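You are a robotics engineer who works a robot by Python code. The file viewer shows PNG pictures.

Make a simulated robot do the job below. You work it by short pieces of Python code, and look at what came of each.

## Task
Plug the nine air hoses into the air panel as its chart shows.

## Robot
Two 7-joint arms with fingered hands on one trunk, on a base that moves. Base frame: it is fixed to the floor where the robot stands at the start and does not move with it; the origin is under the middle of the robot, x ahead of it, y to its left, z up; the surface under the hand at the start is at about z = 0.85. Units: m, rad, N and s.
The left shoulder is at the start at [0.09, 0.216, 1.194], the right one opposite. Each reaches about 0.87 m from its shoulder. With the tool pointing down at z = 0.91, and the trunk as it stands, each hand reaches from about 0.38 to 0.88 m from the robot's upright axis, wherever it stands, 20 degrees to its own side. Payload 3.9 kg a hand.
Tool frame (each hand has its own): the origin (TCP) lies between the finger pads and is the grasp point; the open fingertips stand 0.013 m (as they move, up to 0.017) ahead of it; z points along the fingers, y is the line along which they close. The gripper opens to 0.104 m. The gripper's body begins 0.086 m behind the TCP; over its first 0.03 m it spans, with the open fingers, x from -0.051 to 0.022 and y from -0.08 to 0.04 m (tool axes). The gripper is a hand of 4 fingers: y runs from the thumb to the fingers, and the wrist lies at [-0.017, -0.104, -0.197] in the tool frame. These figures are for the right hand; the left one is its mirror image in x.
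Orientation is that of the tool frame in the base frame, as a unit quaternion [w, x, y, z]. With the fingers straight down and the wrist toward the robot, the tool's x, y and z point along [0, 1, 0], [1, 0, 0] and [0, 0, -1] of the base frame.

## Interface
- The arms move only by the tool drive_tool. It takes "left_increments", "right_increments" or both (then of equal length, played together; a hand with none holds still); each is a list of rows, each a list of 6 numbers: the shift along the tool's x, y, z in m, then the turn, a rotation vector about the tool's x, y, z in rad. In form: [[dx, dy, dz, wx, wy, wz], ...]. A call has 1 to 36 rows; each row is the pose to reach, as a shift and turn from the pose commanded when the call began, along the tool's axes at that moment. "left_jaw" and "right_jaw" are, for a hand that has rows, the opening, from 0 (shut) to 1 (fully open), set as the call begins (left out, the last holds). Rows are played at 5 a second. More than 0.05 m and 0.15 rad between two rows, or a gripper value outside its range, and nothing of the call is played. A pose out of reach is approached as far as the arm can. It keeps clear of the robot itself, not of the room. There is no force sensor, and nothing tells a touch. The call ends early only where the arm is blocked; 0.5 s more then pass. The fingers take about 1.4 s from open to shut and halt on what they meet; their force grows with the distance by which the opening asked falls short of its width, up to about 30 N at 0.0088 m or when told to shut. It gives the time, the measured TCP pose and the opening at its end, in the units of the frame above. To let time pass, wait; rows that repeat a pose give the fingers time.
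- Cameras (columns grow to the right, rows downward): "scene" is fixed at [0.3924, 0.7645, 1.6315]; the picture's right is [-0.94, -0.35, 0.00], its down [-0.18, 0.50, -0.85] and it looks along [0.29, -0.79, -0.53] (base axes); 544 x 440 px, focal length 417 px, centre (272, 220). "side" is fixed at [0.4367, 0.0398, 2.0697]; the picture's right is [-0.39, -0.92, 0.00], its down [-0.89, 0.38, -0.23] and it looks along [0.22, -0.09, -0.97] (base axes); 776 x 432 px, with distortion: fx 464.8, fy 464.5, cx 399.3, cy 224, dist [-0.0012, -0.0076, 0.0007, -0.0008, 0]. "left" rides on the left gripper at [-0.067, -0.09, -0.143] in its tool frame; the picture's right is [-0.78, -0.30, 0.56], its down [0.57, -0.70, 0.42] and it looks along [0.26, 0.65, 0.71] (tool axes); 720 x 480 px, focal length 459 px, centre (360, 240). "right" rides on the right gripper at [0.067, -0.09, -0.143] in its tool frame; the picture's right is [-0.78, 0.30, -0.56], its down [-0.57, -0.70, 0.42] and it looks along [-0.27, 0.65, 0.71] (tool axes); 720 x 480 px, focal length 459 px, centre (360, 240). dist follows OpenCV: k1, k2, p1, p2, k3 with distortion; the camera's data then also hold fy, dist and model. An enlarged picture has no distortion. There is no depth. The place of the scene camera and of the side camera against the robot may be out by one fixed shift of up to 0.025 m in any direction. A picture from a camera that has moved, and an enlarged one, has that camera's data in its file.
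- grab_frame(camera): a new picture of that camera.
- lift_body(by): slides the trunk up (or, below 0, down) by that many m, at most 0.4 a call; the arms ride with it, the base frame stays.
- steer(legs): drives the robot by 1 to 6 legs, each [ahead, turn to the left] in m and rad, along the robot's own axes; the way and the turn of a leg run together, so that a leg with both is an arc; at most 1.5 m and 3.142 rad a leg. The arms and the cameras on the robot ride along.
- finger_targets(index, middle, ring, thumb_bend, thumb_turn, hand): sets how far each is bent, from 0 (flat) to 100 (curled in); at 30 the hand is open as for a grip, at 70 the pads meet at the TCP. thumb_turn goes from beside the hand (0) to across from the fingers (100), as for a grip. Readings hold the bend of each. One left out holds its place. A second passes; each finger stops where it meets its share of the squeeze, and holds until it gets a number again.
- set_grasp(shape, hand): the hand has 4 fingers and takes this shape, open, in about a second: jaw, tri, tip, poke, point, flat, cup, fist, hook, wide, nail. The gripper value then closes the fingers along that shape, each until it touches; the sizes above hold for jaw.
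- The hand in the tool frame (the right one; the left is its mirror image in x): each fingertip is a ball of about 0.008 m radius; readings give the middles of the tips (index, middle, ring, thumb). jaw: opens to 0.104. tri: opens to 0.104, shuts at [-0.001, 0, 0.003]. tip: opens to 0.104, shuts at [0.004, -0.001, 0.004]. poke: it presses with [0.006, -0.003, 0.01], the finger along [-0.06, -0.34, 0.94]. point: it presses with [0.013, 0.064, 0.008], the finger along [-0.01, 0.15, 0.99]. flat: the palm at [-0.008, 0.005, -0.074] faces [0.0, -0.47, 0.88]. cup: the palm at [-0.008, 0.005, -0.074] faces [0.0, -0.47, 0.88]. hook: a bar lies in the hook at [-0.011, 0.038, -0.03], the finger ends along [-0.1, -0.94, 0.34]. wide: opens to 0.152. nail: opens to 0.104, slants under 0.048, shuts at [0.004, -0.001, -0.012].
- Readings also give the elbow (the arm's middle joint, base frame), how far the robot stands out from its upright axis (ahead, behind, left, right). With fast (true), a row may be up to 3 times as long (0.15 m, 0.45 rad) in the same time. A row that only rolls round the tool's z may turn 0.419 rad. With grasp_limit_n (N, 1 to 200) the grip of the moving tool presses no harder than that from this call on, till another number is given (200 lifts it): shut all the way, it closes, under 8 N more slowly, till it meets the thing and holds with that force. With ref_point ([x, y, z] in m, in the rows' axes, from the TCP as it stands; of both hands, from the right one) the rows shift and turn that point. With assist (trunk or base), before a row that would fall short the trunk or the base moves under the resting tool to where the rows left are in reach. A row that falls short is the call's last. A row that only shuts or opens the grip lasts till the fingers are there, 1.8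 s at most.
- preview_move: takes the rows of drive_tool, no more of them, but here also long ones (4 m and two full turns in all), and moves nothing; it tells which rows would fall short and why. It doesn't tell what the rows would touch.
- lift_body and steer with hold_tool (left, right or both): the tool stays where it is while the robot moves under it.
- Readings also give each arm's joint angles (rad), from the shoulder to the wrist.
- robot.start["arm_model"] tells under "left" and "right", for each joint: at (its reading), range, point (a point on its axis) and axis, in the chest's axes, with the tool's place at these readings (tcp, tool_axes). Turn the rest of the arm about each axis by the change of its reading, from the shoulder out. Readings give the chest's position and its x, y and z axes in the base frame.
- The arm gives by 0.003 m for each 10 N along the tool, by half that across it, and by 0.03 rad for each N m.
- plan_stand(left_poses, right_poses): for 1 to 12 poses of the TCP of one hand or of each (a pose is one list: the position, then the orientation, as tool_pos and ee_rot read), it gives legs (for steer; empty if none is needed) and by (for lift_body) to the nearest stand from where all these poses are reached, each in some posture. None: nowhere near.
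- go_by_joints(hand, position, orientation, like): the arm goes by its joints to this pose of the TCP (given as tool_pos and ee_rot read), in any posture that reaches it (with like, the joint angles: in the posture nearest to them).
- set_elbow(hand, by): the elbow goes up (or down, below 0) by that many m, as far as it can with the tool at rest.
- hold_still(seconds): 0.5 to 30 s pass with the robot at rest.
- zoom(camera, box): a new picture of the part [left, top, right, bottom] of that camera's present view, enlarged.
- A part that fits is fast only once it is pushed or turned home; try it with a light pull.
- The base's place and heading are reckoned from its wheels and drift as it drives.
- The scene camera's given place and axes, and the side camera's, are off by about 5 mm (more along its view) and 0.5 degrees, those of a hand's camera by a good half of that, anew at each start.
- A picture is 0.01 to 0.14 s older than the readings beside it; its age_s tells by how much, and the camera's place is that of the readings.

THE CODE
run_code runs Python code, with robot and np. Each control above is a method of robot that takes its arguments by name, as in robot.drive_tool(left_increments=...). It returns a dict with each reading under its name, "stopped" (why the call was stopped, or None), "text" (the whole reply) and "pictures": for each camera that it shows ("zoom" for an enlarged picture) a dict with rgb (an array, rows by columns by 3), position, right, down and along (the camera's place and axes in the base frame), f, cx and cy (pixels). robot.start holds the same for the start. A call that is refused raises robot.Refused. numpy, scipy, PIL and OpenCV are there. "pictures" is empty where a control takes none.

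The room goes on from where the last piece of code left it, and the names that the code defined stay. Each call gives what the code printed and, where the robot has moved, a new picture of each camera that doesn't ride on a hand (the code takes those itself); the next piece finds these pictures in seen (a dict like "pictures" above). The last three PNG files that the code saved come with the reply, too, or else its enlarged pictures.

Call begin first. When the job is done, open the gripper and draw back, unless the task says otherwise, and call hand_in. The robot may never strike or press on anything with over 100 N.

Request:
begin()

```text
The code runs in /workdir/runs/start0.
t: 0.0
left_tool_pos: [0.5728, 0.2419, 1.386]
left_ee_rot: [0.0, 0.707, 0.707, 0.0]
left_gripper_width: 0.1038
left_shape: jaw
left_bend: [30.0, 30.0, 30.0, 30.0, 98.0]
left_fingertips: [[-0.0123, 0.0587, 0.0025], [0.0113, 0.0603, 0.0042], [0.0355, 0.0591, 0.0001], [-0.0001, -0.0602, 0.0004]]
left_joint angles: [1.665, 1.044, -0.518, 1.487, 1.274, -2.011, 0.665]
left_elbow: [0.311, 0.3799, 1.2926]
right_tool_pos: [0.4524, -0.2156, 1.4363]
right_ee_rot: [0.0, 0.707, 0.707, 0.001]
right_gripper_width: 0.1033
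right_shape: jaw
right_bend: [30.0, 30.0, 30.0, 30.0, 98.0]
right_fingertips: [[0.0118, 0.0588, 0.0028], [-0.0109, 0.0607, 0.0045], [-0.0353, 0.0591, 0.0002], [0.0, -0.0606, 0.0012]]
right_joint angles: [2.063, 1.312, -0.871, 1.309, -1.571, 2.011, -2.642]
right_elbow: [0.231, -0.4062, 1.3657]
trunk travel left (down, up): [-0.625, 0.315]
robot x, y, heading: [0.0007, 0.0015, 0.003]
stands out: [0.65, 0.235, 0.46, 0.479]
chest position: [0.0006, -0.0006, 1.1722]
chest axes: [[1.0, 0.0, -0.0002], [0.0, 1.0, 0.0], [0.0002, 0.0, 1.0]]
at 0 s; pictures: scene, side
```

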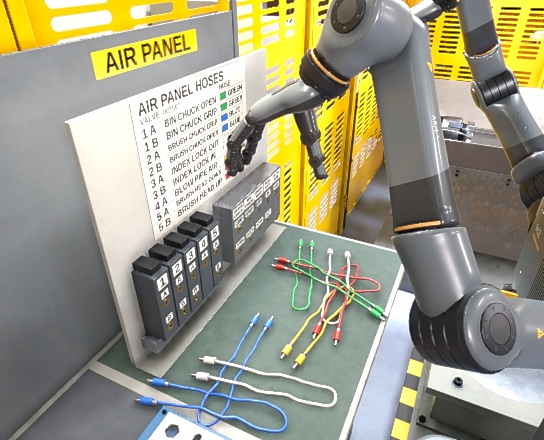

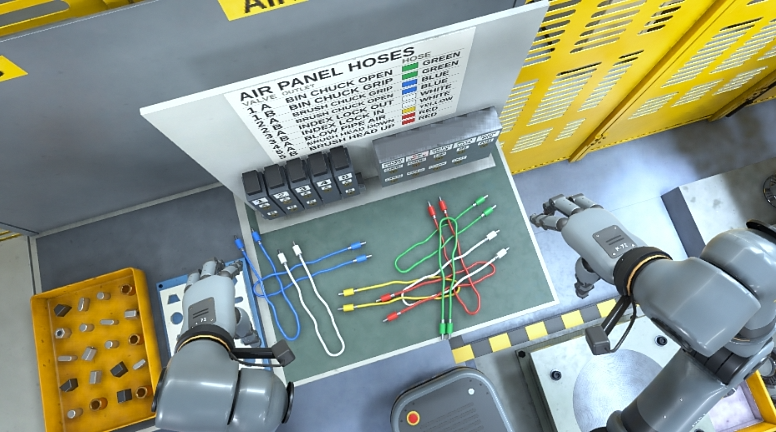

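```python
import json, pprint
from PIL import Image
print(robot.start.keys())
pprint.pprint(robot.start['arm_model'])
for k,p in robot.start['pictures'].items():
    print(k,{a:b for a,b in p.items() if a!='rgb'})
def save(p,name):
    Image.fromarray(np.asarray(p['rgb']).astype('uint8')).save(name)
r=robot.zoom(camera='side',box=[220,30,480,180]); save(r['pictures']['zoom'],'a.png'); print(r['text']); print(r['pictures']['zoom']['rgb'].shape)
r=robot.zoom(camera='side',box=[220,100,520,230]); save(r['pictures']['zoom'],'b.png')
r=robot.zoom(camera='side',box=[210,170,540,380]); save(r['pictures']['zoom'],'c.png')
```

```text
dict_keys(['stopped', 'text', 't', 'left_tool_pos', 'left_ee_rot', 'left_gripper_width', 'left_shape', 'left_bend', 'left_fingertips', 'left_joint angles', 'left_elbow', 'right_tool_pos', 'right_ee_rot', 'right_gripper_width', 'right_shape', 'right_bend', 'right_fingertips', 'right_joint angles', 'right_elbow', 'trunk travel left (down, up)', 'robot x, y, heading', 'stands out', 'chest position', 'chest axes', 'pictures', 'arm_model'])
{'left': {'at': [1.66452,
                 1.04441,
                 -0.51819,
                 1.48754,
                 1.27426,
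                 -2.0101,
                 0.66567],
          'axis': [[0.0001, -0.9553, -0.2955],
                   [-0.0937, -0.2942, 0.9511],
                   [-0.7322, -0.6269, -0.2661],
                   [0.6325, -0.4809, -0.6072],
                   [-0.3127, 0.5587, -0.7682],
                   [-0.493, -0.7867, -0.3715],
                   [-0.6018, 0.0, 0.7986]],
          'point': [[0.0698, 0.1536, 0.0001],
                    [0.0902, 0.2164, 0.0215],
                    [0.1537, 0.2708, 0.0446],
                    [0.3095, 0.3795, 0.1208],
                    [0.3647, 0.3387, 0.2106],
                    [0.4675, 0.2576, 0.4115],
                    [0.5006, 0.2576, 0.3676]],
          'range': [[-1.15192, 2.96706],
                    [-0.40143, 2.56563],
                    [-2.56563, 2.56563],
                    [0.03491, 2.51327],
                    [-2.86234, 2.86234],
                    [-2.00713, 2.00713],
                    [-3.00197, 3.00197]],
          'slides': [False, False, False, False, False, False, False],
          'tcp': [0.572, 0.2408, 0.215],
          'tool_axes': [[-0.0002, 1.0, -0.0002],
                        [1.0, 0.0002, 0.0],
                        [0.0, -0.0002, -1.0]]},
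 'right': {'at': [2.06333,
                  1.31284,
                  -0.87092,
                  1.30935,
                  -1.57062,
                  2.00992,
                  -2.64243],
           'axis': [[-0.0001, -0.9553, 0.2955],
                    [0.473, -0.2604, -0.8417],
                    [0.4664, -0.7365, 0.4899],
                    [-0.8433, -0.2029, 0.4977],
                    [0.3787, 0.4329, 0.818],
                    [-0.3815, 0.8783, -0.2882],
                    [0.6022, -0.0003, -0.7983]],
           'point': [[0.0698, -0.1535, 0.0001],
                     [0.0879, -0.2141, 0.029],
                     [0.1283, -0.278, 0.0715],
                     [0.2307, -0.4078, 0.192],
                     [0.2834, -0.3868, 0.2898],
                     [0.3476, -0.2324, 0.4616],
                     [0.3808, -0.2324, 0.4177]],
           'range': [[-1.15192, 2.96706],
                     [-0.40143, 2.56563],
                     [-2.56563, 2.56563],
                     [0.03491, 2.51327],
                     [-2.86234, 2.86234],
                     [-2.00713, 2.00713],
                     [-3.00197, 3.00197]],
           'slides': [False, False, False, False, False, False, False],
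           'tcp': [0.4522, -0.2156, 0.2652],
           'tool_axes': [[0.0007, 1.0, 0.0001],
                         [1.0, -0.0007, 0.0005],
                         [0.0005, 0.0001, -1.0]]}}
scene {'position': array([0.3924, 0.7645, 1.6315]), 'right': array([-0.9385, -0.3452,  0.    ]), 'down': array([-0.1845,  0.5016, -0.8452]), 'along': array([ 0.2918, -0.7932, -0.5344]), 'f': 416.8, 'cx': 272.0, 'cy': 220.0, 'age_s': 0.129}
right {'position': array([ 0.3621, -0.1478,  1.58  ]), 'right': array([ 0.2956, -0.7761,  0.5572]), 'down': array([-0.7022, -0.5719, -0.424 ]), 'along': array([ 0.6477, -0.2659, -0.7139]), 'f': 458.7, 'cx': 360.0, 'cy': 240.0, 'age_s': 0.119}
left {'position': array([0.4825, 0.1743, 1.5288]), 'right': array([-0.2964, -0.7756, -0.5572]), 'down': array([-0.7015,  0.5728, -0.4241]), 'along': array([ 0.6482,  0.2651, -0.7139]), 'f': 458.7, 'cx': 360.0, 'cy': 240.0, 'age_s': 0.104}
side {'position': array([0.4367, 0.0398, 2.0697]), 'right': array([-0.3948, -0.9188,  0.    ]), 'down': array([-0.8931,  0.3837, -0.2347]), 'along': array([ 0.2156, -0.0926, -0.9721]), 'f': 464.8, 'cx': 399.3, 'cy': 224.0, 'fy': 464.5, 'dist': array([-0.0012, -0.0076,  0.0007, -0.0008,  0.    ]), 'model': 'radial', 'age_s': 0.122}
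2.90 times; it has an f, cx and cy of its own
(436, 776, 3)
at 0 s; pictures: a.png, b.png, c.png
```

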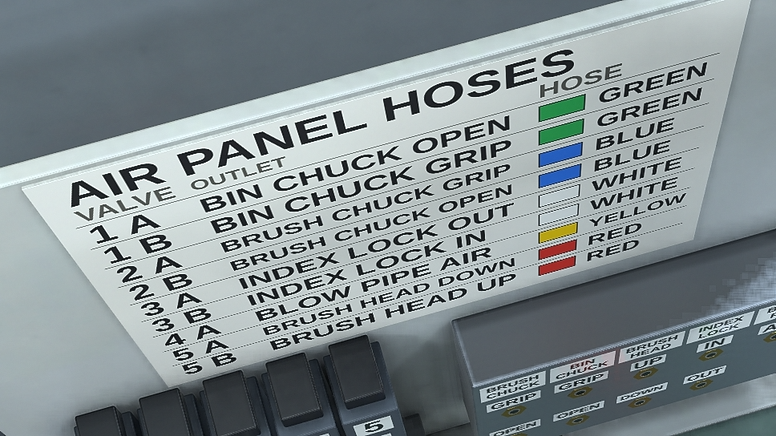

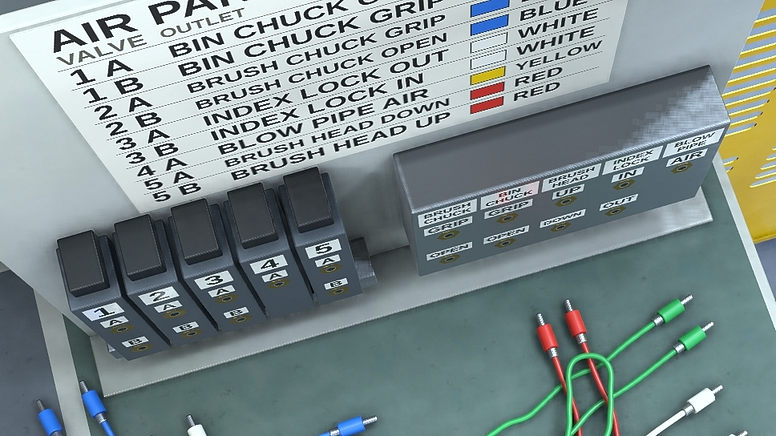

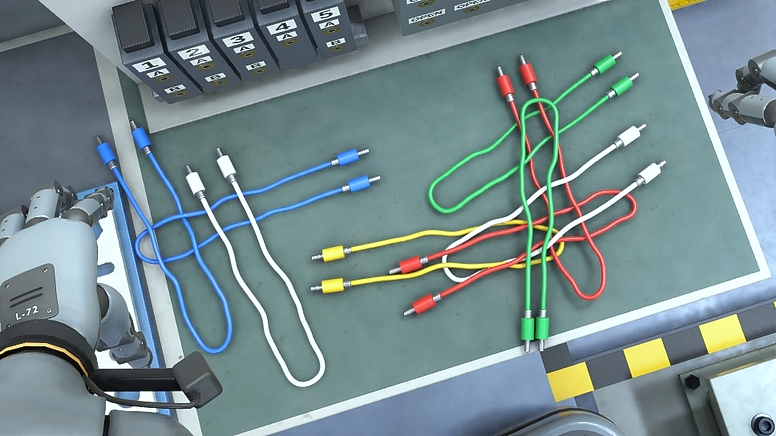

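```python
r=robot.zoom(camera='scene',box=[120,150,300,370]); save(r['pictures']['zoom'],'a.png')
r=robot.grab_frame(camera='left'); save(r['pictures']['left'],'b.png')
r=robot.grab_frame(camera='right'); save(r['pictures']['right'],'c.png')
```

```text
at 0 s; pictures: a.png, b.png, c.png
```

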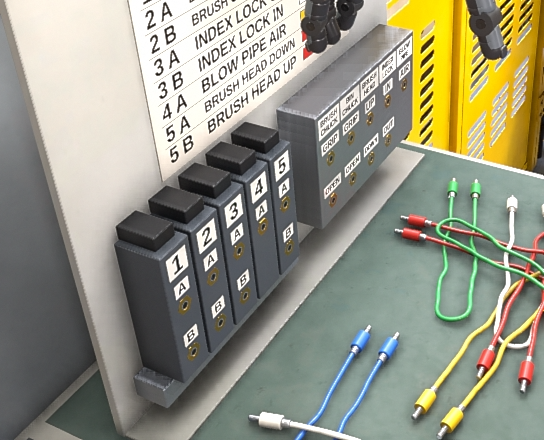

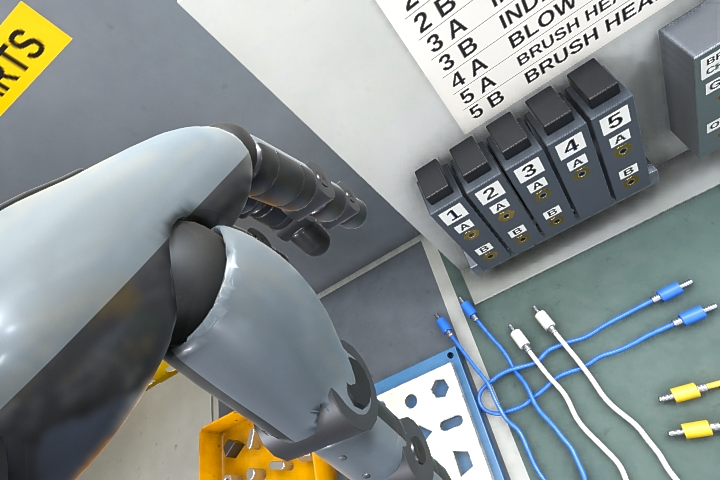

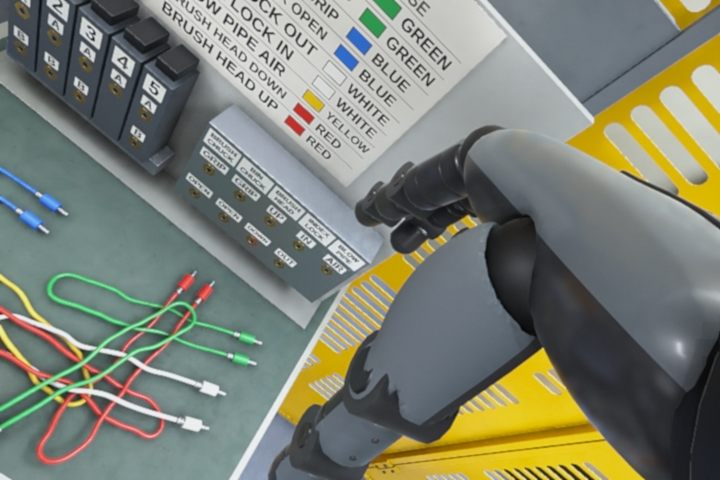

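```python
import cv2, time
from scipy.spatial.transform import Rotation as Rot
np.set_printoptions(precision=4, suppress=True, linewidth=150)
def ray(p,u,v):
    f=p['f']; fy=p.get('fy',f)
    if 'dist' in p and p['dist'] is not None:
        K=np.array([[f,0,p['cx']],[0,fy,p['cy']],[0,0,1]])
        x,y=cv2.undistortPoints(np.array([[[u,v]]],float),K,np.array(p['dist'],float))[0,0]
    else:
        x=(u-p['cx'])/f; y=(v-p['cy'])/fy
    d=np.array(p['along'])+x*np.array(p['right'])+y*np.array(p['down'])
    return np.array(p['position'],float), d/np.linalg.norm(d)
def proj(p,X):
    d=np.array(X,float)-np.array(p['position'])
    z=d@np.array(p['along'])
    return np.array([p['cx']+p['f']*(d@np.array(p['right']))/z, p['cy']+p.get('fy',p['f'])*(d@np.array(p['down']))/z]).T
def tri(obs):
    A=np.zeros((3,3)); b=np.zeros(3); rs=[]
    for p,u,v in obs:
        o,d=ray(p,u,v); M=np.eye(3)-np.outer(d,d); A+=M; b+=M@o; rs.append((o,M))
    X=np.linalg.solve(A,b)
    return X,[round(float(np.linalg.norm(M@(X-o)))*1000,1) for o,M in rs]
def onz(p,u,v,z):
    o,d=ray(p,u,v); return o+d*(z-o[2])/d[2]
def onplane(p,u,v,P,n):
    o,d=ray(p,u,v); return o+d*((np.array(P)-o)@n)/(d@n)
def zoom(cam,box,name=None):
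    p=robot.zoom(camera=cam,box=[int(round(b)) for b in box])['pictures']['zoom']
    if name: save(p,name)
    return p
def grab(cam,name=None):
    p=robot.grab_frame(camera=cam)['pictures'][cam]
    if name: save(p,name)
    return p
Z1=zoom('left',[420,90,690,270],'a.png')
Z2=zoom('right',[0,0,240,160],'b.png')
Z3=zoom('right',[160,130,400,290],'c.png')
print({a:b for a,b in Z1.items() if a!='rgb'})
```

```text
{'position': array([0.4825, 0.1743, 1.5288]), 'right': array([-0.2964, -0.7756, -0.5572]), 'down': array([-0.7015,  0.5728, -0.4241]), 'along': array([ 0.6482,  0.2651, -0.7139]), 'f': 1223.1, 'cx': -160.0, 'cy': 400.0, 'age_s': 0.104}
at 0 s; pictures: a.png, b.png, c.png
```

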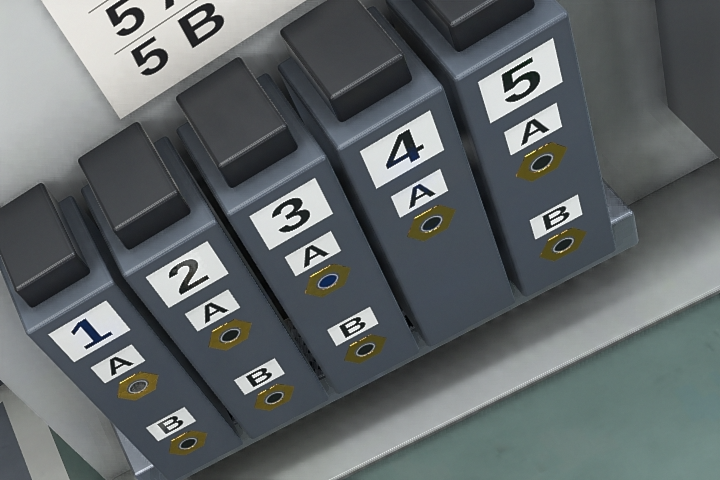

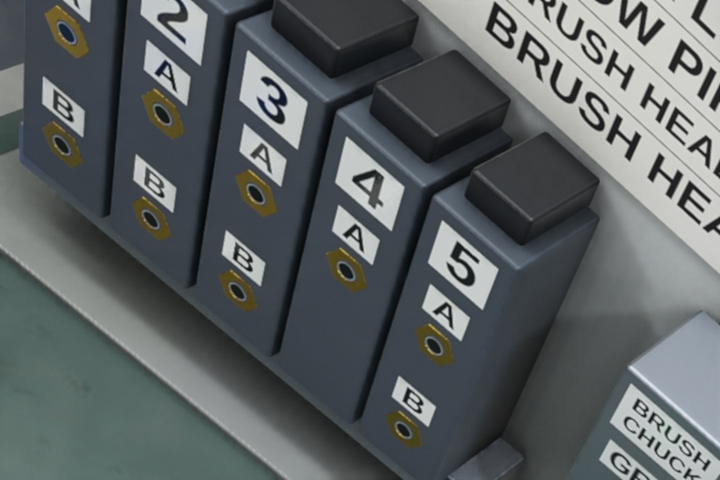

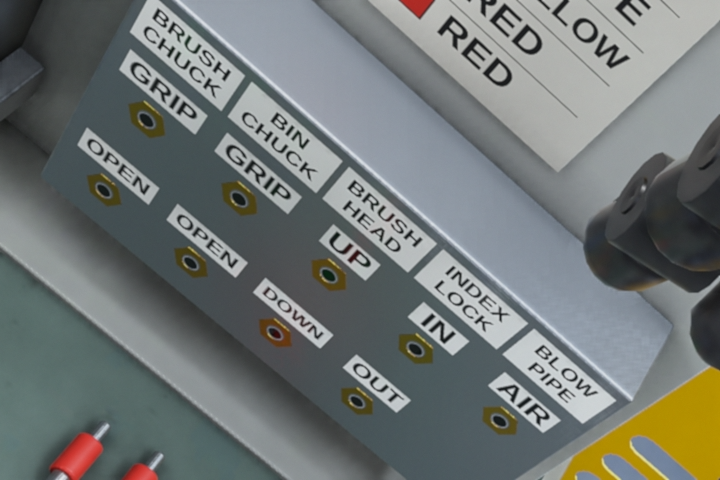

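```python
L={'1A':(139,386),'1B':(188,443),'2A':(230,334),'2B':(274,397),'3A':(328,281),'3B':(365,349),'4A':(432,223),'5A':(541,162),'5B':(563,243)}
R={'1A':(67,32),'1B':(61,145),'2A':(162,114),'2B':(151,218),'3A':(256,193),'3B':(238,292),'4A':(346,270),'5A':(434,346),'5B':(404,430)}
V={}
for k in L:
    X,e=tri([(Z1,*L[k]),(Z2,*R[k])]); V[k]=X; print(k,X,e)
S1=zoom('side',[230,150,390,240],'a.png')
S2=zoom('side',[360,110,520,200],'b.png')
S3=zoom('scene',[210,165,300,255],'c.png')
```

```text
1A [0.838  0.2152 1.0196] [3.2, 3.2]
1B [0.8378 0.2158 0.9498] [3.1, 3.1]
2A [0.8323 0.166  1.0197] [2.7, 2.7]
2B [0.832  0.1662 0.9508] [3.2, 3.2]
3A [0.8262 0.1165 1.0199] [3.1, 3.1]
3B [0.8267 0.1166 0.9494] [3.0, 3.0]
4A [0.8196 0.0669 1.021 ] [2.8, 2.8]
5A [0.8145 0.0176 1.02  ] [2.5, 2.5]
5B [0.8141 0.0175 0.9515] [2.6, 2.6]
at 0 s; pictures: a.png, b.png, c.png
```

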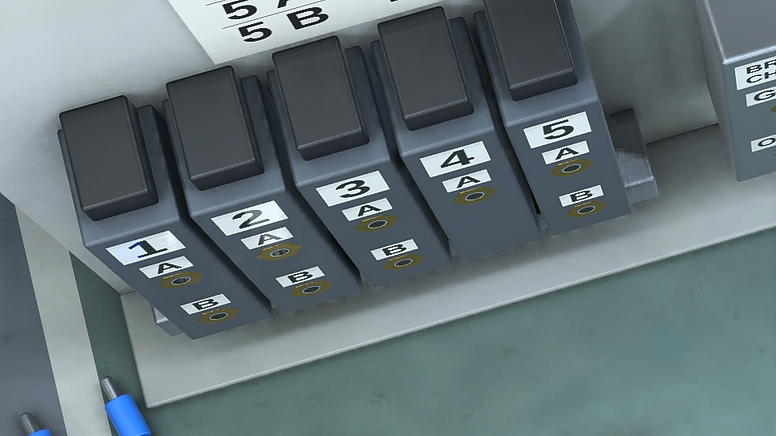

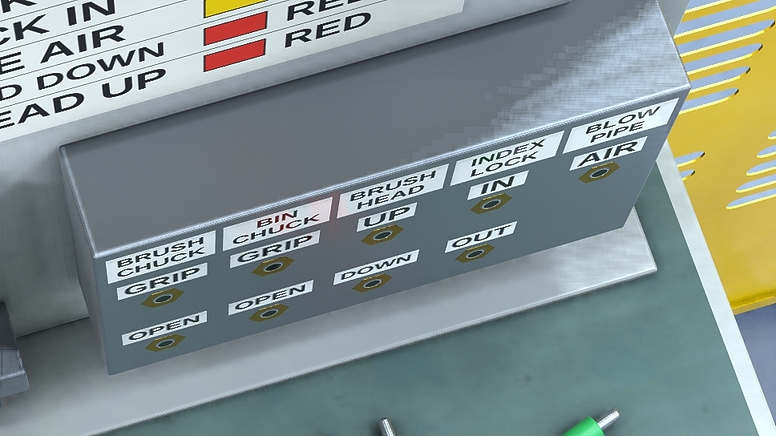

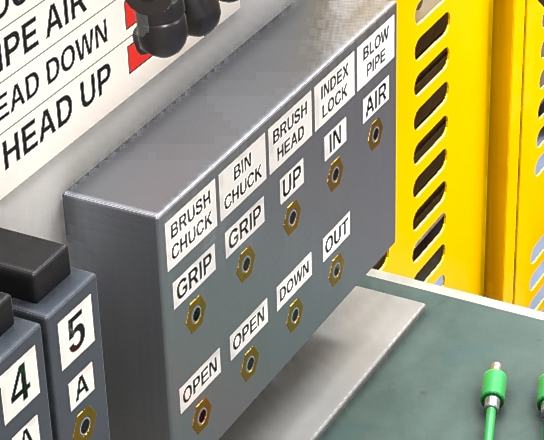

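```python
OR={'BRC_GRIP':(146,119),'BRC_OPEN':(103,189),'BIN_GRIP':(238,198),'BIN_OPEN':(190,262),'UP':(328,274),'DOWN':(275,332),'IN':(415,349),'OUT':(356,401),'AIR':(499,421)}
OS={'BRC_GRIP':(163,299),'BRC_OPEN':(165,343),'BIN_GRIP':(273,267),'BIN_OPEN':(269,313),'UP':(382,235),'DOWN':(372,284),'IN':(491,204),'OUT':(475,254),'AIR':(599,173)}
OC={'BRC_GRIP':(197,314),'BRC_OPEN':(203,415),'BIN_GRIP':(247,264),'BIN_OPEN':(251,363),'UP':(293,217),'DOWN':(295,314),'IN':(336,174),'OUT':(337,269),'AIR':(376,134)}
O={}
for k in OR:
    X,e=tri([(Z3,*OR[k]),(S2,*OS[k]),(S3,*OC[k])]); O[k]=X; print(k,X,e, onplane(Z3,*OR[k],V['3A'],np.array([0.993,-0.118,0])))
SV={'1A':(181,282),'1B':(217,316),'2A':(279,253),'2B':(310,289),'3A':(376,224),'3B':(403,263),'4A':(473,196),'5A':(570,168),'5B':(587,210)}
for k in SV: print(k, proj(S1,V[k])-SV[k], onplane(S1,*SV[k],V['3A'],np.array([0.993,-0.118,0])))
H1=zoom('side',[380,185,520,265],'a.png')
H2=zoom('side',[330,255,510,350],'b.png')
H3=zoom('right',[0,250,300,450],'c.png')
```

```text
BRC_GRIP [ 0.8034 -0.0963  1.0071] [9.0, 7.0, 5.0] [ 0.801  -0.0959  1.0244]
BRC_OPEN [ 0.8035 -0.0964  0.9372] [8.9, 6.8, 5.0] [ 0.801  -0.0955  0.9557]
BIN_GRIP [ 0.7972 -0.154   1.0069] [8.4, 6.8, 4.6] [ 0.7943 -0.1525  1.0241]
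BIN_OPEN [ 0.7974 -0.1544  0.9365] [8.4, 6.7, 4.5] [ 0.7943 -0.1524  0.9554]
UP [ 0.7912 -0.2119  1.0069] [7.9, 6.6, 4.2] [ 0.7875 -0.2092  1.0245]
DOWN [ 0.7913 -0.2121  0.9365] [8.0, 6.9, 4.0] [ 0.7875 -0.2093  0.956 ]
IN [ 0.7851 -0.2702  1.0061] [7.3, 6.5, 3.7] [ 0.7807 -0.2664  1.024 ]
OUT [ 0.785  -0.2702  0.9358] [7.3, 6.7, 3.5] [ 0.7808 -0.266   0.955 ]
AIR [ 0.779  -0.3283  1.0054] [6.8, 6.5, 3.4] [ 0.774  -0.3232  1.0237]
1A [-19.8183 -15.5571] [0.8378 0.2138 0.9899]
1B [-18.1532 -11.6835] [0.8377 0.2135 0.9225]
2A [-18.3279 -14.7173] [0.8318 0.1636 0.9922]
2B [-17.1588 -11.7521] [0.8318 0.1632 0.9239]
3A [-15.6987 -13.2553] [0.8259 0.1136 0.9949]
3B [-16.2035 -12.3351] [0.8258 0.113  0.9237]
4A [-13.3777 -12.354 ] [0.82   0.0639 0.9962]
5A [-12.4808 -12.3511] [0.814  0.0139 0.9975]
5B [-14.0811 -11.3677] [0.8139 0.0125 0.9258]
at 0 s; pictures: a.png, b.png, c.png
```

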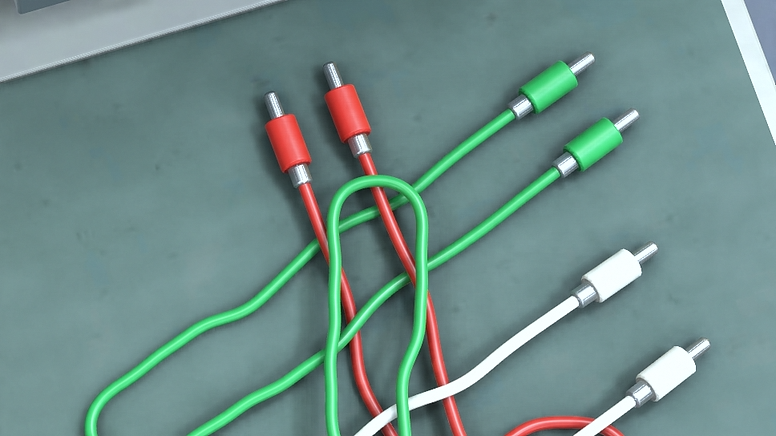

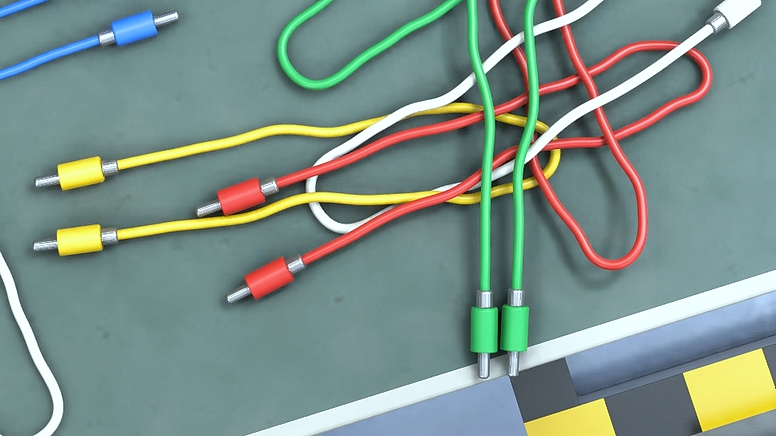

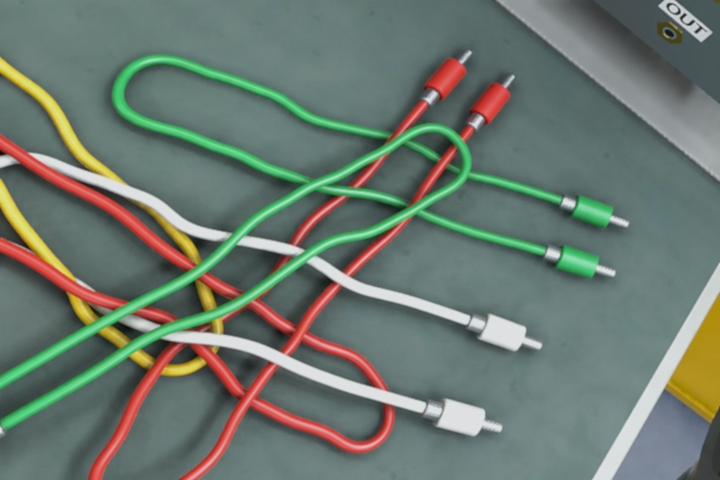

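```python
import datetime; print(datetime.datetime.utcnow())
ST=dict(robot.start)
def upd(r):
    for k,v in r.items():
        if k not in('pictures',): ST[k]=v
    return r
for sh in ['tri','tip','nail','hook','fist','flat']:
    r=upd(robot.set_grasp(shape=sh,hand='right'))
    print(sh,r['right_bend'],r['right_fingertips'],r['right_gripper_width'])
r=upd(robot.set_grasp(shape='tip',hand='right'))
print(r['text'])
for j in [0.6,0.3,0.17,0.0]:
    r=upd(robot.drive_tool(right_increments=[[0]*6]*2,right_jaw=j))
    print(j,r['t'],r['right_bend'],r['right_fingertips'],r['right_gripper_width'], list(r['pictures'].keys()))
grab('right','a.png'); zoom('side',[490,160,690,320],'b.png')
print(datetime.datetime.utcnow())
```

```text
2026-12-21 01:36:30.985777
tri [30.0, 30.0, 93.0, 30.0, 98.0] [[0.0118, 0.0588, 0.0028], [-0.0109, 0.0607, 0.0045], [-0.0302, -0.0072, -0.0508], [0.0, -0.0606, 0.0012]] 0.1038
tip [32.0, 90.0, 95.0, 30.0, 98.0] [[0.0118, 0.0583, 0.0033], [-0.0109, -0.0028, -0.0403], [-0.0306, -0.007, -0.0539], [0.0, -0.0606, 0.0012]] 0.0985
nail [32.0, 93.0, 95.0, 30.0, 98.0] [[0.0118, 0.0583, 0.0033], [-0.0105, -0.0037, -0.0458], [-0.0306, -0.007, -0.0539], [0.0, -0.0606, 0.0012]] 0.0981
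hook [58.0, 51.0, 53.0, 76.0, 13.0] [[0.0105, 0.0354, -0.0159], [-0.0111, 0.0391, -0.0086], [-0.0335, 0.0359, -0.0128], [0.0503, 0.0481, -0.0408]] 0.04
fist [97.0, 96.0, 97.0, 94.0, 80.0] [[0.0078, -0.0057, -0.0522], [-0.0116, -0.0077, -0.0514], [-0.0302, -0.0101, -0.0572], [0.0239, 0.0206, -0.019]] 0.0002
flat [7.0, 6.0, 9.0, 35.0, 4.0] [[0.0155, 0.0888, -0.0166], [-0.0108, 0.0965, -0.0109], [-0.0377, 0.0868, -0.0143], [0.0442, 0.0535, -0.0454]] 0.096
t: 7.7
left_tool_pos: [0.5729, 0.2418, 1.3859]
left_ee_rot: [0.0, 0.707, 0.707, 0.0]
left_gripper_width: 0.1038
left_shape: jaw
left_bend: [30.0, 30.0, 30.0, 30.0, 98.0]
left_fingertips: [[-0.0123, 0.0587, 0.0025], [0.0113, 0.0603, 0.0042], [0.0355, 0.0591, 0.0001], [-0.0001, -0.0602, 0.0004]]
left_joint angles: [1.665, 1.044, -0.518, 1.487, 1.274, -2.009, 0.665]
left_elbow: [0.3096, 0.3789, 1.2909]
right_tool_pos: [0.4523, -0.2157, 1.4363]
right_ee_rot: [0.0, 0.707, 0.707, 0.001]
right_gripper_width: 0.0977
right_shape: tip
right_bend: [29.0, 92.0, 92.0, 35.0, 93.0]
right_fingertips: [[0.0125, 0.06, 0.0008], [-0.0112, -0.003, -0.044], [-0.0296, -0.0068, -0.0489], [0.0074, -0.0532, 0.0039]]
right_joint angles: [2.063, 1.312, -0.871, 1.309, -1.571, 2.011, -2.642]
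right_elbow: [0.231, -0.4062, 1.3657]
trunk travel left (down, up): [-0.625, 0.315]
robot x, y, heading: [0.0007, 0.0015, 0.003]
stands out: [0.65, 0.235, 0.46, 0.479]
chest position: [0.0005, -0.0006, 1.1722]
chest axes: [[1.0, 0.0, -0.0001], [0.0, 1.0, 0.0], [0.0001, 0.0, 1.0]]
0.6 9.5 [47.0, 93.0, 95.0, 45.0, 99.0] [[0.0098, 0.0366, 0.004], [-0.011, -0.003, -0.0463], [-0.03, -0.007, -0.0535], [0.0002, -0.0404, 0.0026]] 0.0628 []
0.3 11.0 [58.0, 93.0, 95.0, 59.0, 100.0] [[0.0093, 0.0219, 0.0036], [-0.0115, -0.0038, -0.0461], [-0.03, -0.007, -0.0535], [0.0003, -0.0251, 0.0029]] 0.0313 []
0.17 12.4 [64.0, 93.0, 95.0, 64.0, 100.0] [[0.0086, 0.0162, 0.0044], [-0.0115, -0.0038, -0.0461], [-0.03, -0.007, -0.0535], [0.0002, -0.0168, 0.0033]] 0.0187 []
0.0 13.9 [72.0, 95.0, 96.0, 70.0, 100.0] [[0.0061, 0.0011, 0.0025], [-0.0107, -0.0023, -0.0479], [-0.0292, -0.006, -0.056], [-0.0033, -0.001, 0.0005]] 0.0 []
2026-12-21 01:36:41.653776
at 14 s; pictures: scene, side, a.png, b.png
```

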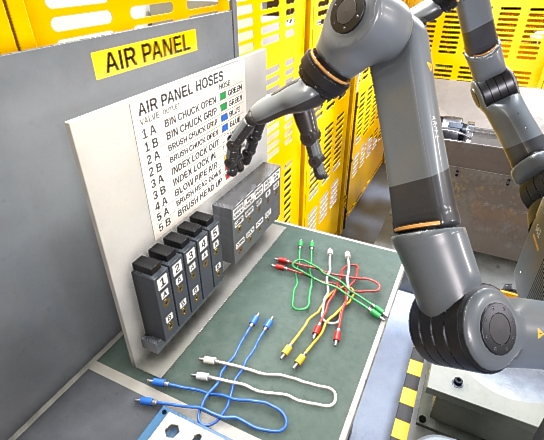

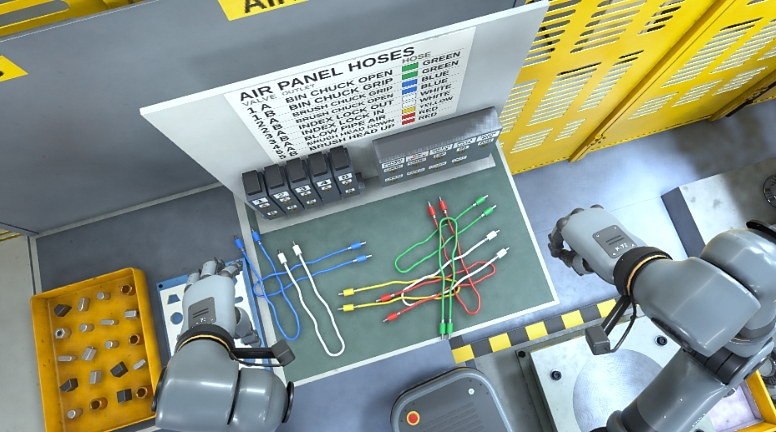

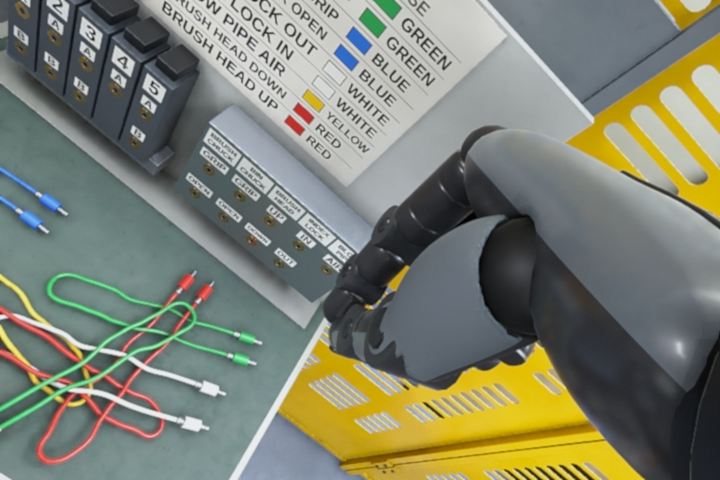

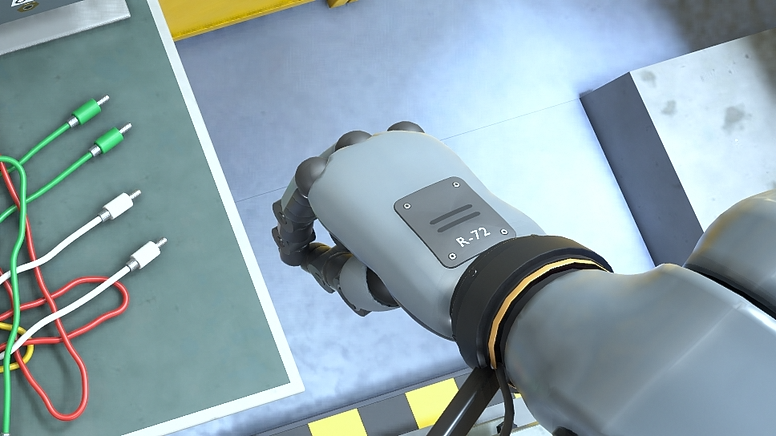

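```python
AM=robot.start['arm_model']
def q2R(q): 
    q=np.array(q,float); return Rot.from_quat([q[1],q[2],q[3],q[0]]).as_matrix()
def R2q(R):
    q=Rot.from_matrix(R).as_quat(); return [float(q[3]),float(q[0]),float(q[1]),float(q[2])]
def rv(v): return Rot.from_rotvec(np.array(v,float)).as_matrix()
def logR(R): return Rot.from_matrix(R).as_rotvec()
def unit(v): v=np.array(v,float); return v/np.linalg.norm(v)
def pose(h): return np.array(ST[h+'_tool_pos'],float), q2R(ST[h+'_ee_rot'])
def rodr(a,t):
    K=np.array([[0,-a[2],a[1]],[a[2],0,-a[0]],[-a[1],a[0],0]]); return np.eye(3)+np.sin(t)*K+(1-np.cos(t))*K@K
KM={h:dict(at=np.array(AM[h]['at']),ax=np.array([unit(a) for a in AM[h]['axis']]),pt=np.array(AM[h]['point']),rg=np.array(AM[h]['range']),tcp=np.array(AM[h]['tcp']),R=Rot.from_matrix(np.array(AM[h]['tool_axes']).T).as_matrix()) for h in('left','right')}
def fk(h,q,chest=None,full=False):
    m=KM[h]; c=np.array(ST['chest position'] if chest is None else chest,float)
    R=np.eye(3); t=c.copy(); axs=[];pts=[]
    for i in range(7):
        axs.append(R@m['ax'][i]); pts.append(R@m['pt'][i]+t)
        Ri=rodr(m['ax'][i],q[i]-m['at'][i]); ti=m['pt'][i]-Ri@m['pt'][i]
        t=R@ti+t; R=R@Ri
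    p=R@m['tcp']+t; Rt=R@m['R']
    if full: return p,Rt,np.array(axs),np.array(pts)
    return p,Rt
def ik(h,p,R,q0,chest=None,it=80,center=0.05):
    m=KM[h]; q=np.array(q0,float); lo=m['rg'][:,0]+0.02; hi=m['rg'][:,1]-0.02; mid=(lo+hi)/2; w=(hi-lo)/2
    for k in range(it):
        pp,RR,ax,pt=fk(h,q,chest,True)
        e=np.r_[p-pp,0.3*logR(R@RR.T)]
        J=np.vstack([np.cross(ax,pp-pt).T,0.3*ax.T])
        Ji=J.T@np.linalg.inv(J@J.T+1e-4*np.eye(6))
        dq=Ji@e
        if k<it-15: dq+=(np.eye(7)-Ji@J)@(-center*4*((q-mid)/w)**3)
        n=np.abs(dq).max()
        if n>0.3: dq*=0.3/n
        q=np.clip(q+dq,lo,hi)
    pp,RR=fk(h,q,chest)
    err=np.linalg.norm(np.r_[p-pp,0.3*logR(R@RR.T)])
    return q,err,np.minimum(q-m['rg'][:,0],m['rg'][:,1]-q).min()
rng=np.random.default_rng(0)
def ik_multi(h,p,R,chest=None,n=6):
    out=[]
    for i in range(n):
        q0=ST[h+'_joint angles'] if i==0 else rng.uniform(KM[h]['rg'][:,0]*0.7,KM[h]['rg'][:,1]*0.7)
        q,e,mg=ik(h,p,R,q0,chest,it=60)
        if e<0.002: out.append((mg,q))
    out.sort(key=lambda a:-a[0]); return out
Zv=np.array([0,0,1.])
def graspR(h,d,a,opt='A',roll=0):
    # d plug direction, a tilt of fingers toward d
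    d=unit(d); up=unit(Zv-d*(d@Zv)); up=rodr(d,roll)@up
    z=d*np.sin(a)-up*np.cos(a); x=d*np.cos(a)+up*np.sin(a)
    if (opt=='A')!=(h=='right'): x=-x
    return np.column_stack([x,np.cross(z,x),z])
def dirv(deg): return np.array([np.cos(np.radians(deg)),np.sin(np.radians(deg)),0])
for h in ('left','right'): print(fk(h,ST[h+'_joint angles'])[0],pose(h)[0])
t0=time.time()
for opt,a in (('A',0.35),('B',0.8)):
  for P in ([0.6,-0.2,0.86],[0.6,0.1,0.86]):
    s=''
    for deg in range(-180,180,30):
        o=ik_multi('right',np.array(P),graspR('right',dirv(deg),a,opt),n=4)
        s+=f"{deg}:{o[0][0]:.2f} " if o else f"{deg}:-- "
    print(opt,P,s)
print(time.time()-t0)
```

```text
[0.5728 0.24   1.3875] [0.573  0.2419 1.3858]
[ 0.4529 -0.2161  1.4371] [ 0.4525 -0.2157  1.4362]
A [0.6, -0.2, 0.86] -180:0.35 -150:-- -120:-- -90:0.02 -60:0.16 -30:0.36 0:0.54 30:0.57 60:0.54 90:0.60 120:0.79 150:0.71 
A [0.6, 0.1, 0.86] -180:-- -150:-- -120:-- -90:-- -60:-- -30:-- 0:0.21 30:0.52 60:0.76 90:0.75 120:0.93 150:0.74 
B [0.6, -0.2, 0.86] -180:-- -150:0.15 -120:0.42 -90:0.48 -60:0.65 -30:0.49 0:0.87 30:1.09 60:0.54 90:-- 120:-- 150:-- 
B [0.6, 0.1, 0.86] -180:-- -150:-- -120:-- -90:0.02 -60:0.40 -30:0.72 0:0.81 30:0.99 60:0.78 90:-- 120:-- 150:-- 
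10.862045764923096
at 14 s; pictures: none, as the robot has not moved
```

```python
def rows_to(h,wps,v=0.03,w=0.12,p0=None,R0=None):
    P0,RR0=pose(h)
    if p0 is not None: P0,RR0=p0,R0
    rows=[]; pa,Ra=P0,RR0
    for p,R in wps:
        p=np.array(p,float); R=Ra if R is None else R
        dr=logR(Ra.T@R); n=max(1,int(np.ceil(max(np.linalg.norm(p-pa)/v,np.linalg.norm(dr)/w))))
        for i in range(1,n+1):
            s=i/n; pi=pa+(p-pa)*s; Ri=Ra@rv(dr*s)
            rows.append((pi,Ri))
        pa,Ra=p,R
    return rows
def rel(rows,P0,R0): return [[float(x) for x in np.r_[R0.T@(p-P0),logR(R0.T@R)]] for p,R in rows]
def path(h,wps,jaw=None,v=0.03,w=0.12,quiet=False,**kw):
    rows=rows_to(h,wps,v,w); P0,R0=pose(h)
    while rows:
        ch,rows=rows[:36],rows[36:]
        a={h+'_increments':rel(ch,P0,R0)}
        if jaw is not None: a[h+'_jaw']=float(jaw)
        r=upd(robot.drive_tool(**a,**kw)); P0,R0=ch[-1]
        if r['stopped']: print('STOPPED',h,r['stopped'],r['text'][:400]); break
    p,R=pose(h); e=np.linalg.norm(p-P0); er=np.linalg.norm(logR(R.T@R0))
    if not quiet or e>0.004: print(h,'at',p,'err %.1fmm %.3frad'%(e*1000,er),'w',ST[h+'_gripper_width'],'q',ST[h+'_joint angles'])
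    return r
def move(h,p,R=None,**kw): return path(h,[(p,R)],**kw)
def shift(h,d,**kw):
    p,R=pose(h); return path(h,[(p+np.array(d,float),R)],**kw)
def jaw(h,j,n=2,**kw):
    r=upd(robot.drive_tool(**{h+'_increments':[[0]*6]*n,h+'_jaw':float(j)},**kw)); return r
def preview(h,wps):
    P0,R0=pose(h); r=robot.preview_move(**{h+'_increments':rel(wps,P0,R0)}); return r['text']
CAM={}
for h in('left','right'):
    p=robot.start['pictures'][h]; P,R=np.array(robot.start[h+'_tool_pos']),q2R(robot.start[h+'_ee_rot'])
    CAM[h]=(R.T@(p['position']-P), R.T@np.column_stack([p['right'],p['down'],p['along']]))
    print(h,CAM[h])
def lookR(h,eye,target,upv):
    # tool pose that puts the hand camera at eye, looking at target, picture-up toward upv
    al=unit(np.array(target)-np.array(eye)); dn=-unit(np.array(upv)-al*(al@np.array(upv))); rt=np.cross(dn,al)
    R=np.column_stack([rt,dn,al])@CAM[h][1].T; R=Rot.from_matrix(R).as_matrix()
    return np.array(eye)-R@CAM[h][0],R
N=unit([0.993,-0.118,0]); T=np.cross(Zv,N)
print(preview('right',[(np.array([0.6,-0.1,1.2]),graspR('right',dirv(90),0,'A'))]))
print(preview('right',[(np.array([0.6,-0.1,1.2]),graspR('right',N,0.8,'B'))]))
```

```text
left (array([-0.0676, -0.0903, -0.1428]), array([[-0.7756,  0.5728,  0.2651],
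       [-0.2964, -0.7015,  0.6482],
       [ 0.5572,  0.4241,  0.7139]]))
right (array([ 0.068 , -0.0901, -0.1437]), array([[-0.7753, -0.5725, -0.2669],
       [ 0.2964, -0.7028,  0.6467],
       [-0.5579,  0.4222,  0.7144]]))
every row is in reach
right fingertips at the last pose, as now bent (base frame): [[0.601, -0.093, 1.198], [0.597, -0.111, 1.249], [0.593, -0.13, 1.257], [0.599, -0.104, 1.2]]
right hand would fall short: row 1 (row 1: joint 7 at its end (1 is at the shoulder); short by 0.191 m and 1.03 rad; another posture of the arm reaches the last pose; with assist the robot looks for a place from which the rows are in reach)
right fingertips at the last pose, as now bent (base frame): [[0.597, -0.099, 1.194], [0.573, -0.1, 1.242], [0.58, -0.105, 1.261], [0.603, -0.102, 1.203]]
at 14 s; pictures: scene, side
```

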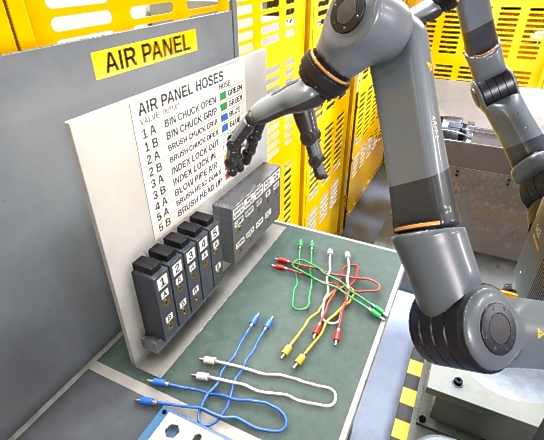

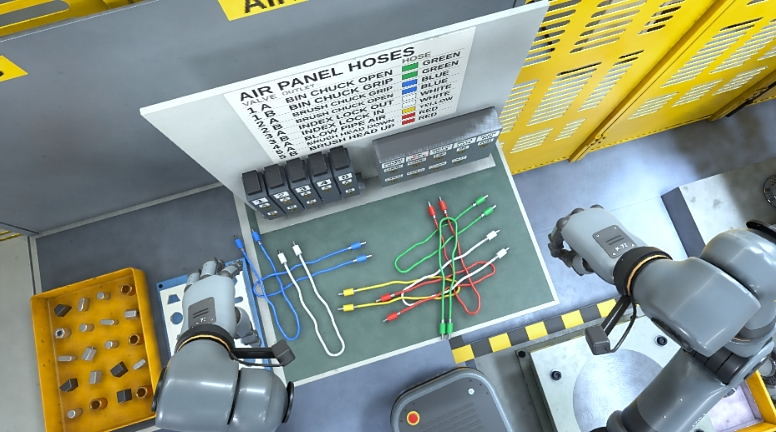

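```python
def show(h,P,R,n=8):
    o=ik_multi(h,np.array(P),R,n=n); seenq=[]
    for mg,q in o:
        if any(np.abs(q-s).max()<0.5 for s in seenq): continue
        seenq.append(q); print('   ',round(mg,2),np.round(q,2),'elbow',np.round(fk(h,q,None,True)[3][3],2))
for h,P in (('right',[0.6,-0.15,0.86]),('right',[0.77,-0.2,1.0]),('right',[0.8,0.1,1.0]),('left',[0.6,0.15,0.86]),('left',[0.8,0.1,1.0]),('left',[0.77,-0.2,1.0])):
    for opt,a in (('A',0.5),('B',0.8)):
        print(h,P,opt); show(h,P,graspR(h,N,a,opt))
```

```text
right [0.6, -0.15, 0.86] A
    0.53 [ 1.71  0.61 -1.98  1.43 -1.87  1.48 -0.06] elbow [ 0.37 -0.27  1.24]
    0.2 [ 0.38 -0.2  -0.33  1.43 -0.86 -1.78  2.14] elbow [ 0.2  -0.15  0.92]
    0.12 [ 1.61  0.68 -1.96  1.8   1.14 -1.59 -2.88] elbow [ 0.37 -0.3   1.22]
    0.09 [ 0.33 -0.31 -0.08  1.75  2.1   1.71 -1.42] elbow [ 0.18 -0.13  0.92]
right [0.6, -0.15, 0.86] B
    0.78 [ 0.27  0.83 -0.39  1.74 -1.98  0.7   1.75] elbow [ 0.17 -0.42  0.99]
    0.64 [ 1.08  1.29 -1.66  1.87 -0.4  -0.15  0.81] elbow [ 0.25 -0.46  1.16]
    0.48 [ 0.48  1.12 -0.92  2.03  0.57 -0.47 -0.48] elbow [ 0.2  -0.46  1.06]
    0.12 [ 1.5   1.24 -1.85  1.87 -2.74  0.15 -2.86] elbow [ 0.28 -0.43  1.23]
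right [0.77, -0.2, 1.0] A
    0.54 [ 1.72  0.51 -1.78  0.68 -1.87  1.47 -0.75] elbow [ 0.38 -0.24  1.24]
    0.29 [ 1.13  0.06 -0.24  0.77 -0.39 -1.72  2.14] elbow [ 0.35 -0.17  1.07]
    0.24 [ 1.19 -0.16  0.31  0.69 -0.95 -1.58  2.02] elbow [ 0.34 -0.13  1.08]
    0.12 [ 1.2  -0.28  0.72  1.09  1.86  1.51 -1.54] elbow [ 0.33 -0.11  1.08]
right [0.77, -0.2, 1.0] B
    1.07 [ 1.16  1.03 -1.17  1.11 -1.    0.59  1.35] elbow [ 0.31 -0.41  1.16]
    1.05 [ 0.88  0.84 -0.59  1.47  1.29 -0.86 -1.2 ] elbow [ 0.3  -0.39  1.08]
    0.17 [ 1.8  -0.23  2.26  1.4   2.49  1.35  0.31] elbow [ 0.35 -0.08  1.2 ]
right [0.8, 0.1, 1.0] A
right [0.8, 0.1, 1.0] B
    0.67 [ 1.37  0.27 -1.11  0.93  1.04 -0.63 -0.71] elbow [ 0.38 -0.2   1.14]
    0.52 [ 1.7   0.29 -2.05  0.64 -0.33  0.31  1.51] elbow [ 0.38 -0.18  1.21]
    0.47 [ 1.49  0.26 -1.31  0.5  -1.29  0.52  1.75] elbow [ 0.38 -0.18  1.16]
left [0.6, 0.15, 0.86] A
    0.3 [ 0.31 -0.04 -0.44  1.61 -0.69 -1.71  2.  ] elbow [0.18 0.19 0.91]
    0.06 [ 1.72  0.74 -2.13  1.93  1.01 -1.4  -2.95] elbow [0.36 0.3  1.25]
left [0.6, 0.15, 0.86] B
    0.89 [ 0.45  1.05 -0.71  1.63 -1.35  0.56  1.25] elbow [0.2  0.45 1.04]
    0.51 [ 0.49  1.14 -0.8   2.01  1.26 -0.48 -1.2 ] elbow [0.2  0.47 1.07]
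    0.5 [ 0.2   0.1   0.23  1.65 -2.23  1.36  1.04] elbow [0.16 0.25 0.9 ]
left [0.8, 0.1, 1.0] A
    0.44 [ 1.32  0.07 -0.7   0.58  0.1  -1.57  2.22] elbow [0.36 0.15 1.12]
    0.31 [ 1.7   0.24 -1.7   0.35 -1.9   1.34 -0.99] elbow [0.38 0.16 1.21]
left [0.8, 0.1, 1.0] B
    0.98 [ 1.07  0.58 -0.58  1.14  1.41 -0.96 -1.54] elbow [0.35 0.31 1.09]
    0.73 [ 1.29  0.72 -1.25  0.77 -0.78  0.75  1.04] elbow [0.36 0.33 1.15]
left [0.77, -0.2, 1.0] A
left [0.77, -0.2, 1.0] B
    0.4 [ 1.48 -0.   -0.97  0.61  1.32 -0.64 -1.19] elbow [0.36 0.11 1.15]
at 14 s; pictures: none, as the robot has not moved
```

```python
def gj(h,p,R,like=None):
    a=dict(hand=h,position=[float(x) for x in p],orientation=R2q(R))
    if like is not None: a['like']=[float(x) for x in like]
    r=upd(robot.go_by_joints(**a)); print(h,'gj',r['stopped'],ST[h+'_tool_pos'],ST[h+'_joint angles']); return r
jaw('right',0.3)
gj('right',[0.56,-0.18,1.2],graspR('right',N,0.8,'B'),[0.7,1.0,-0.7,1.9,1.2,-0.8,-1.1])
upd(robot.set_grasp(shape='tip',hand='left')); jaw('left',0.3)
print(preview('left',[(np.array([0.6,0.18,1.2]),graspR('left',N,0.8,'B'))]))
gj('left',[0.58,0.18,1.2],graspR('left',N,0.8,'B'),[0.7,1.0,-0.7,1.9,1.2,-0.8,-1.1])
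grab('left','a.png'); grab('right','b.png');
```

```text
right gj None [0.5599, -0.1795, 1.2002] [0.923, 1.597, -0.41, 2.269, 1.653, -0.901, -0.654]
every row is in reach
left fingertips at the last pose, as now bent (base frame): [[0.595, 0.161, 1.193], [0.575, 0.185, 1.241], [0.582, 0.188, 1.261], [0.604, 0.2, 1.199]]
left gj None [0.5801, 0.18, 1.1995] [1.203, 1.627, -0.714, 2.091, 2.056, -0.85, -1.14]
at 26 s; pictures: scene, side, a.png, b.png
```

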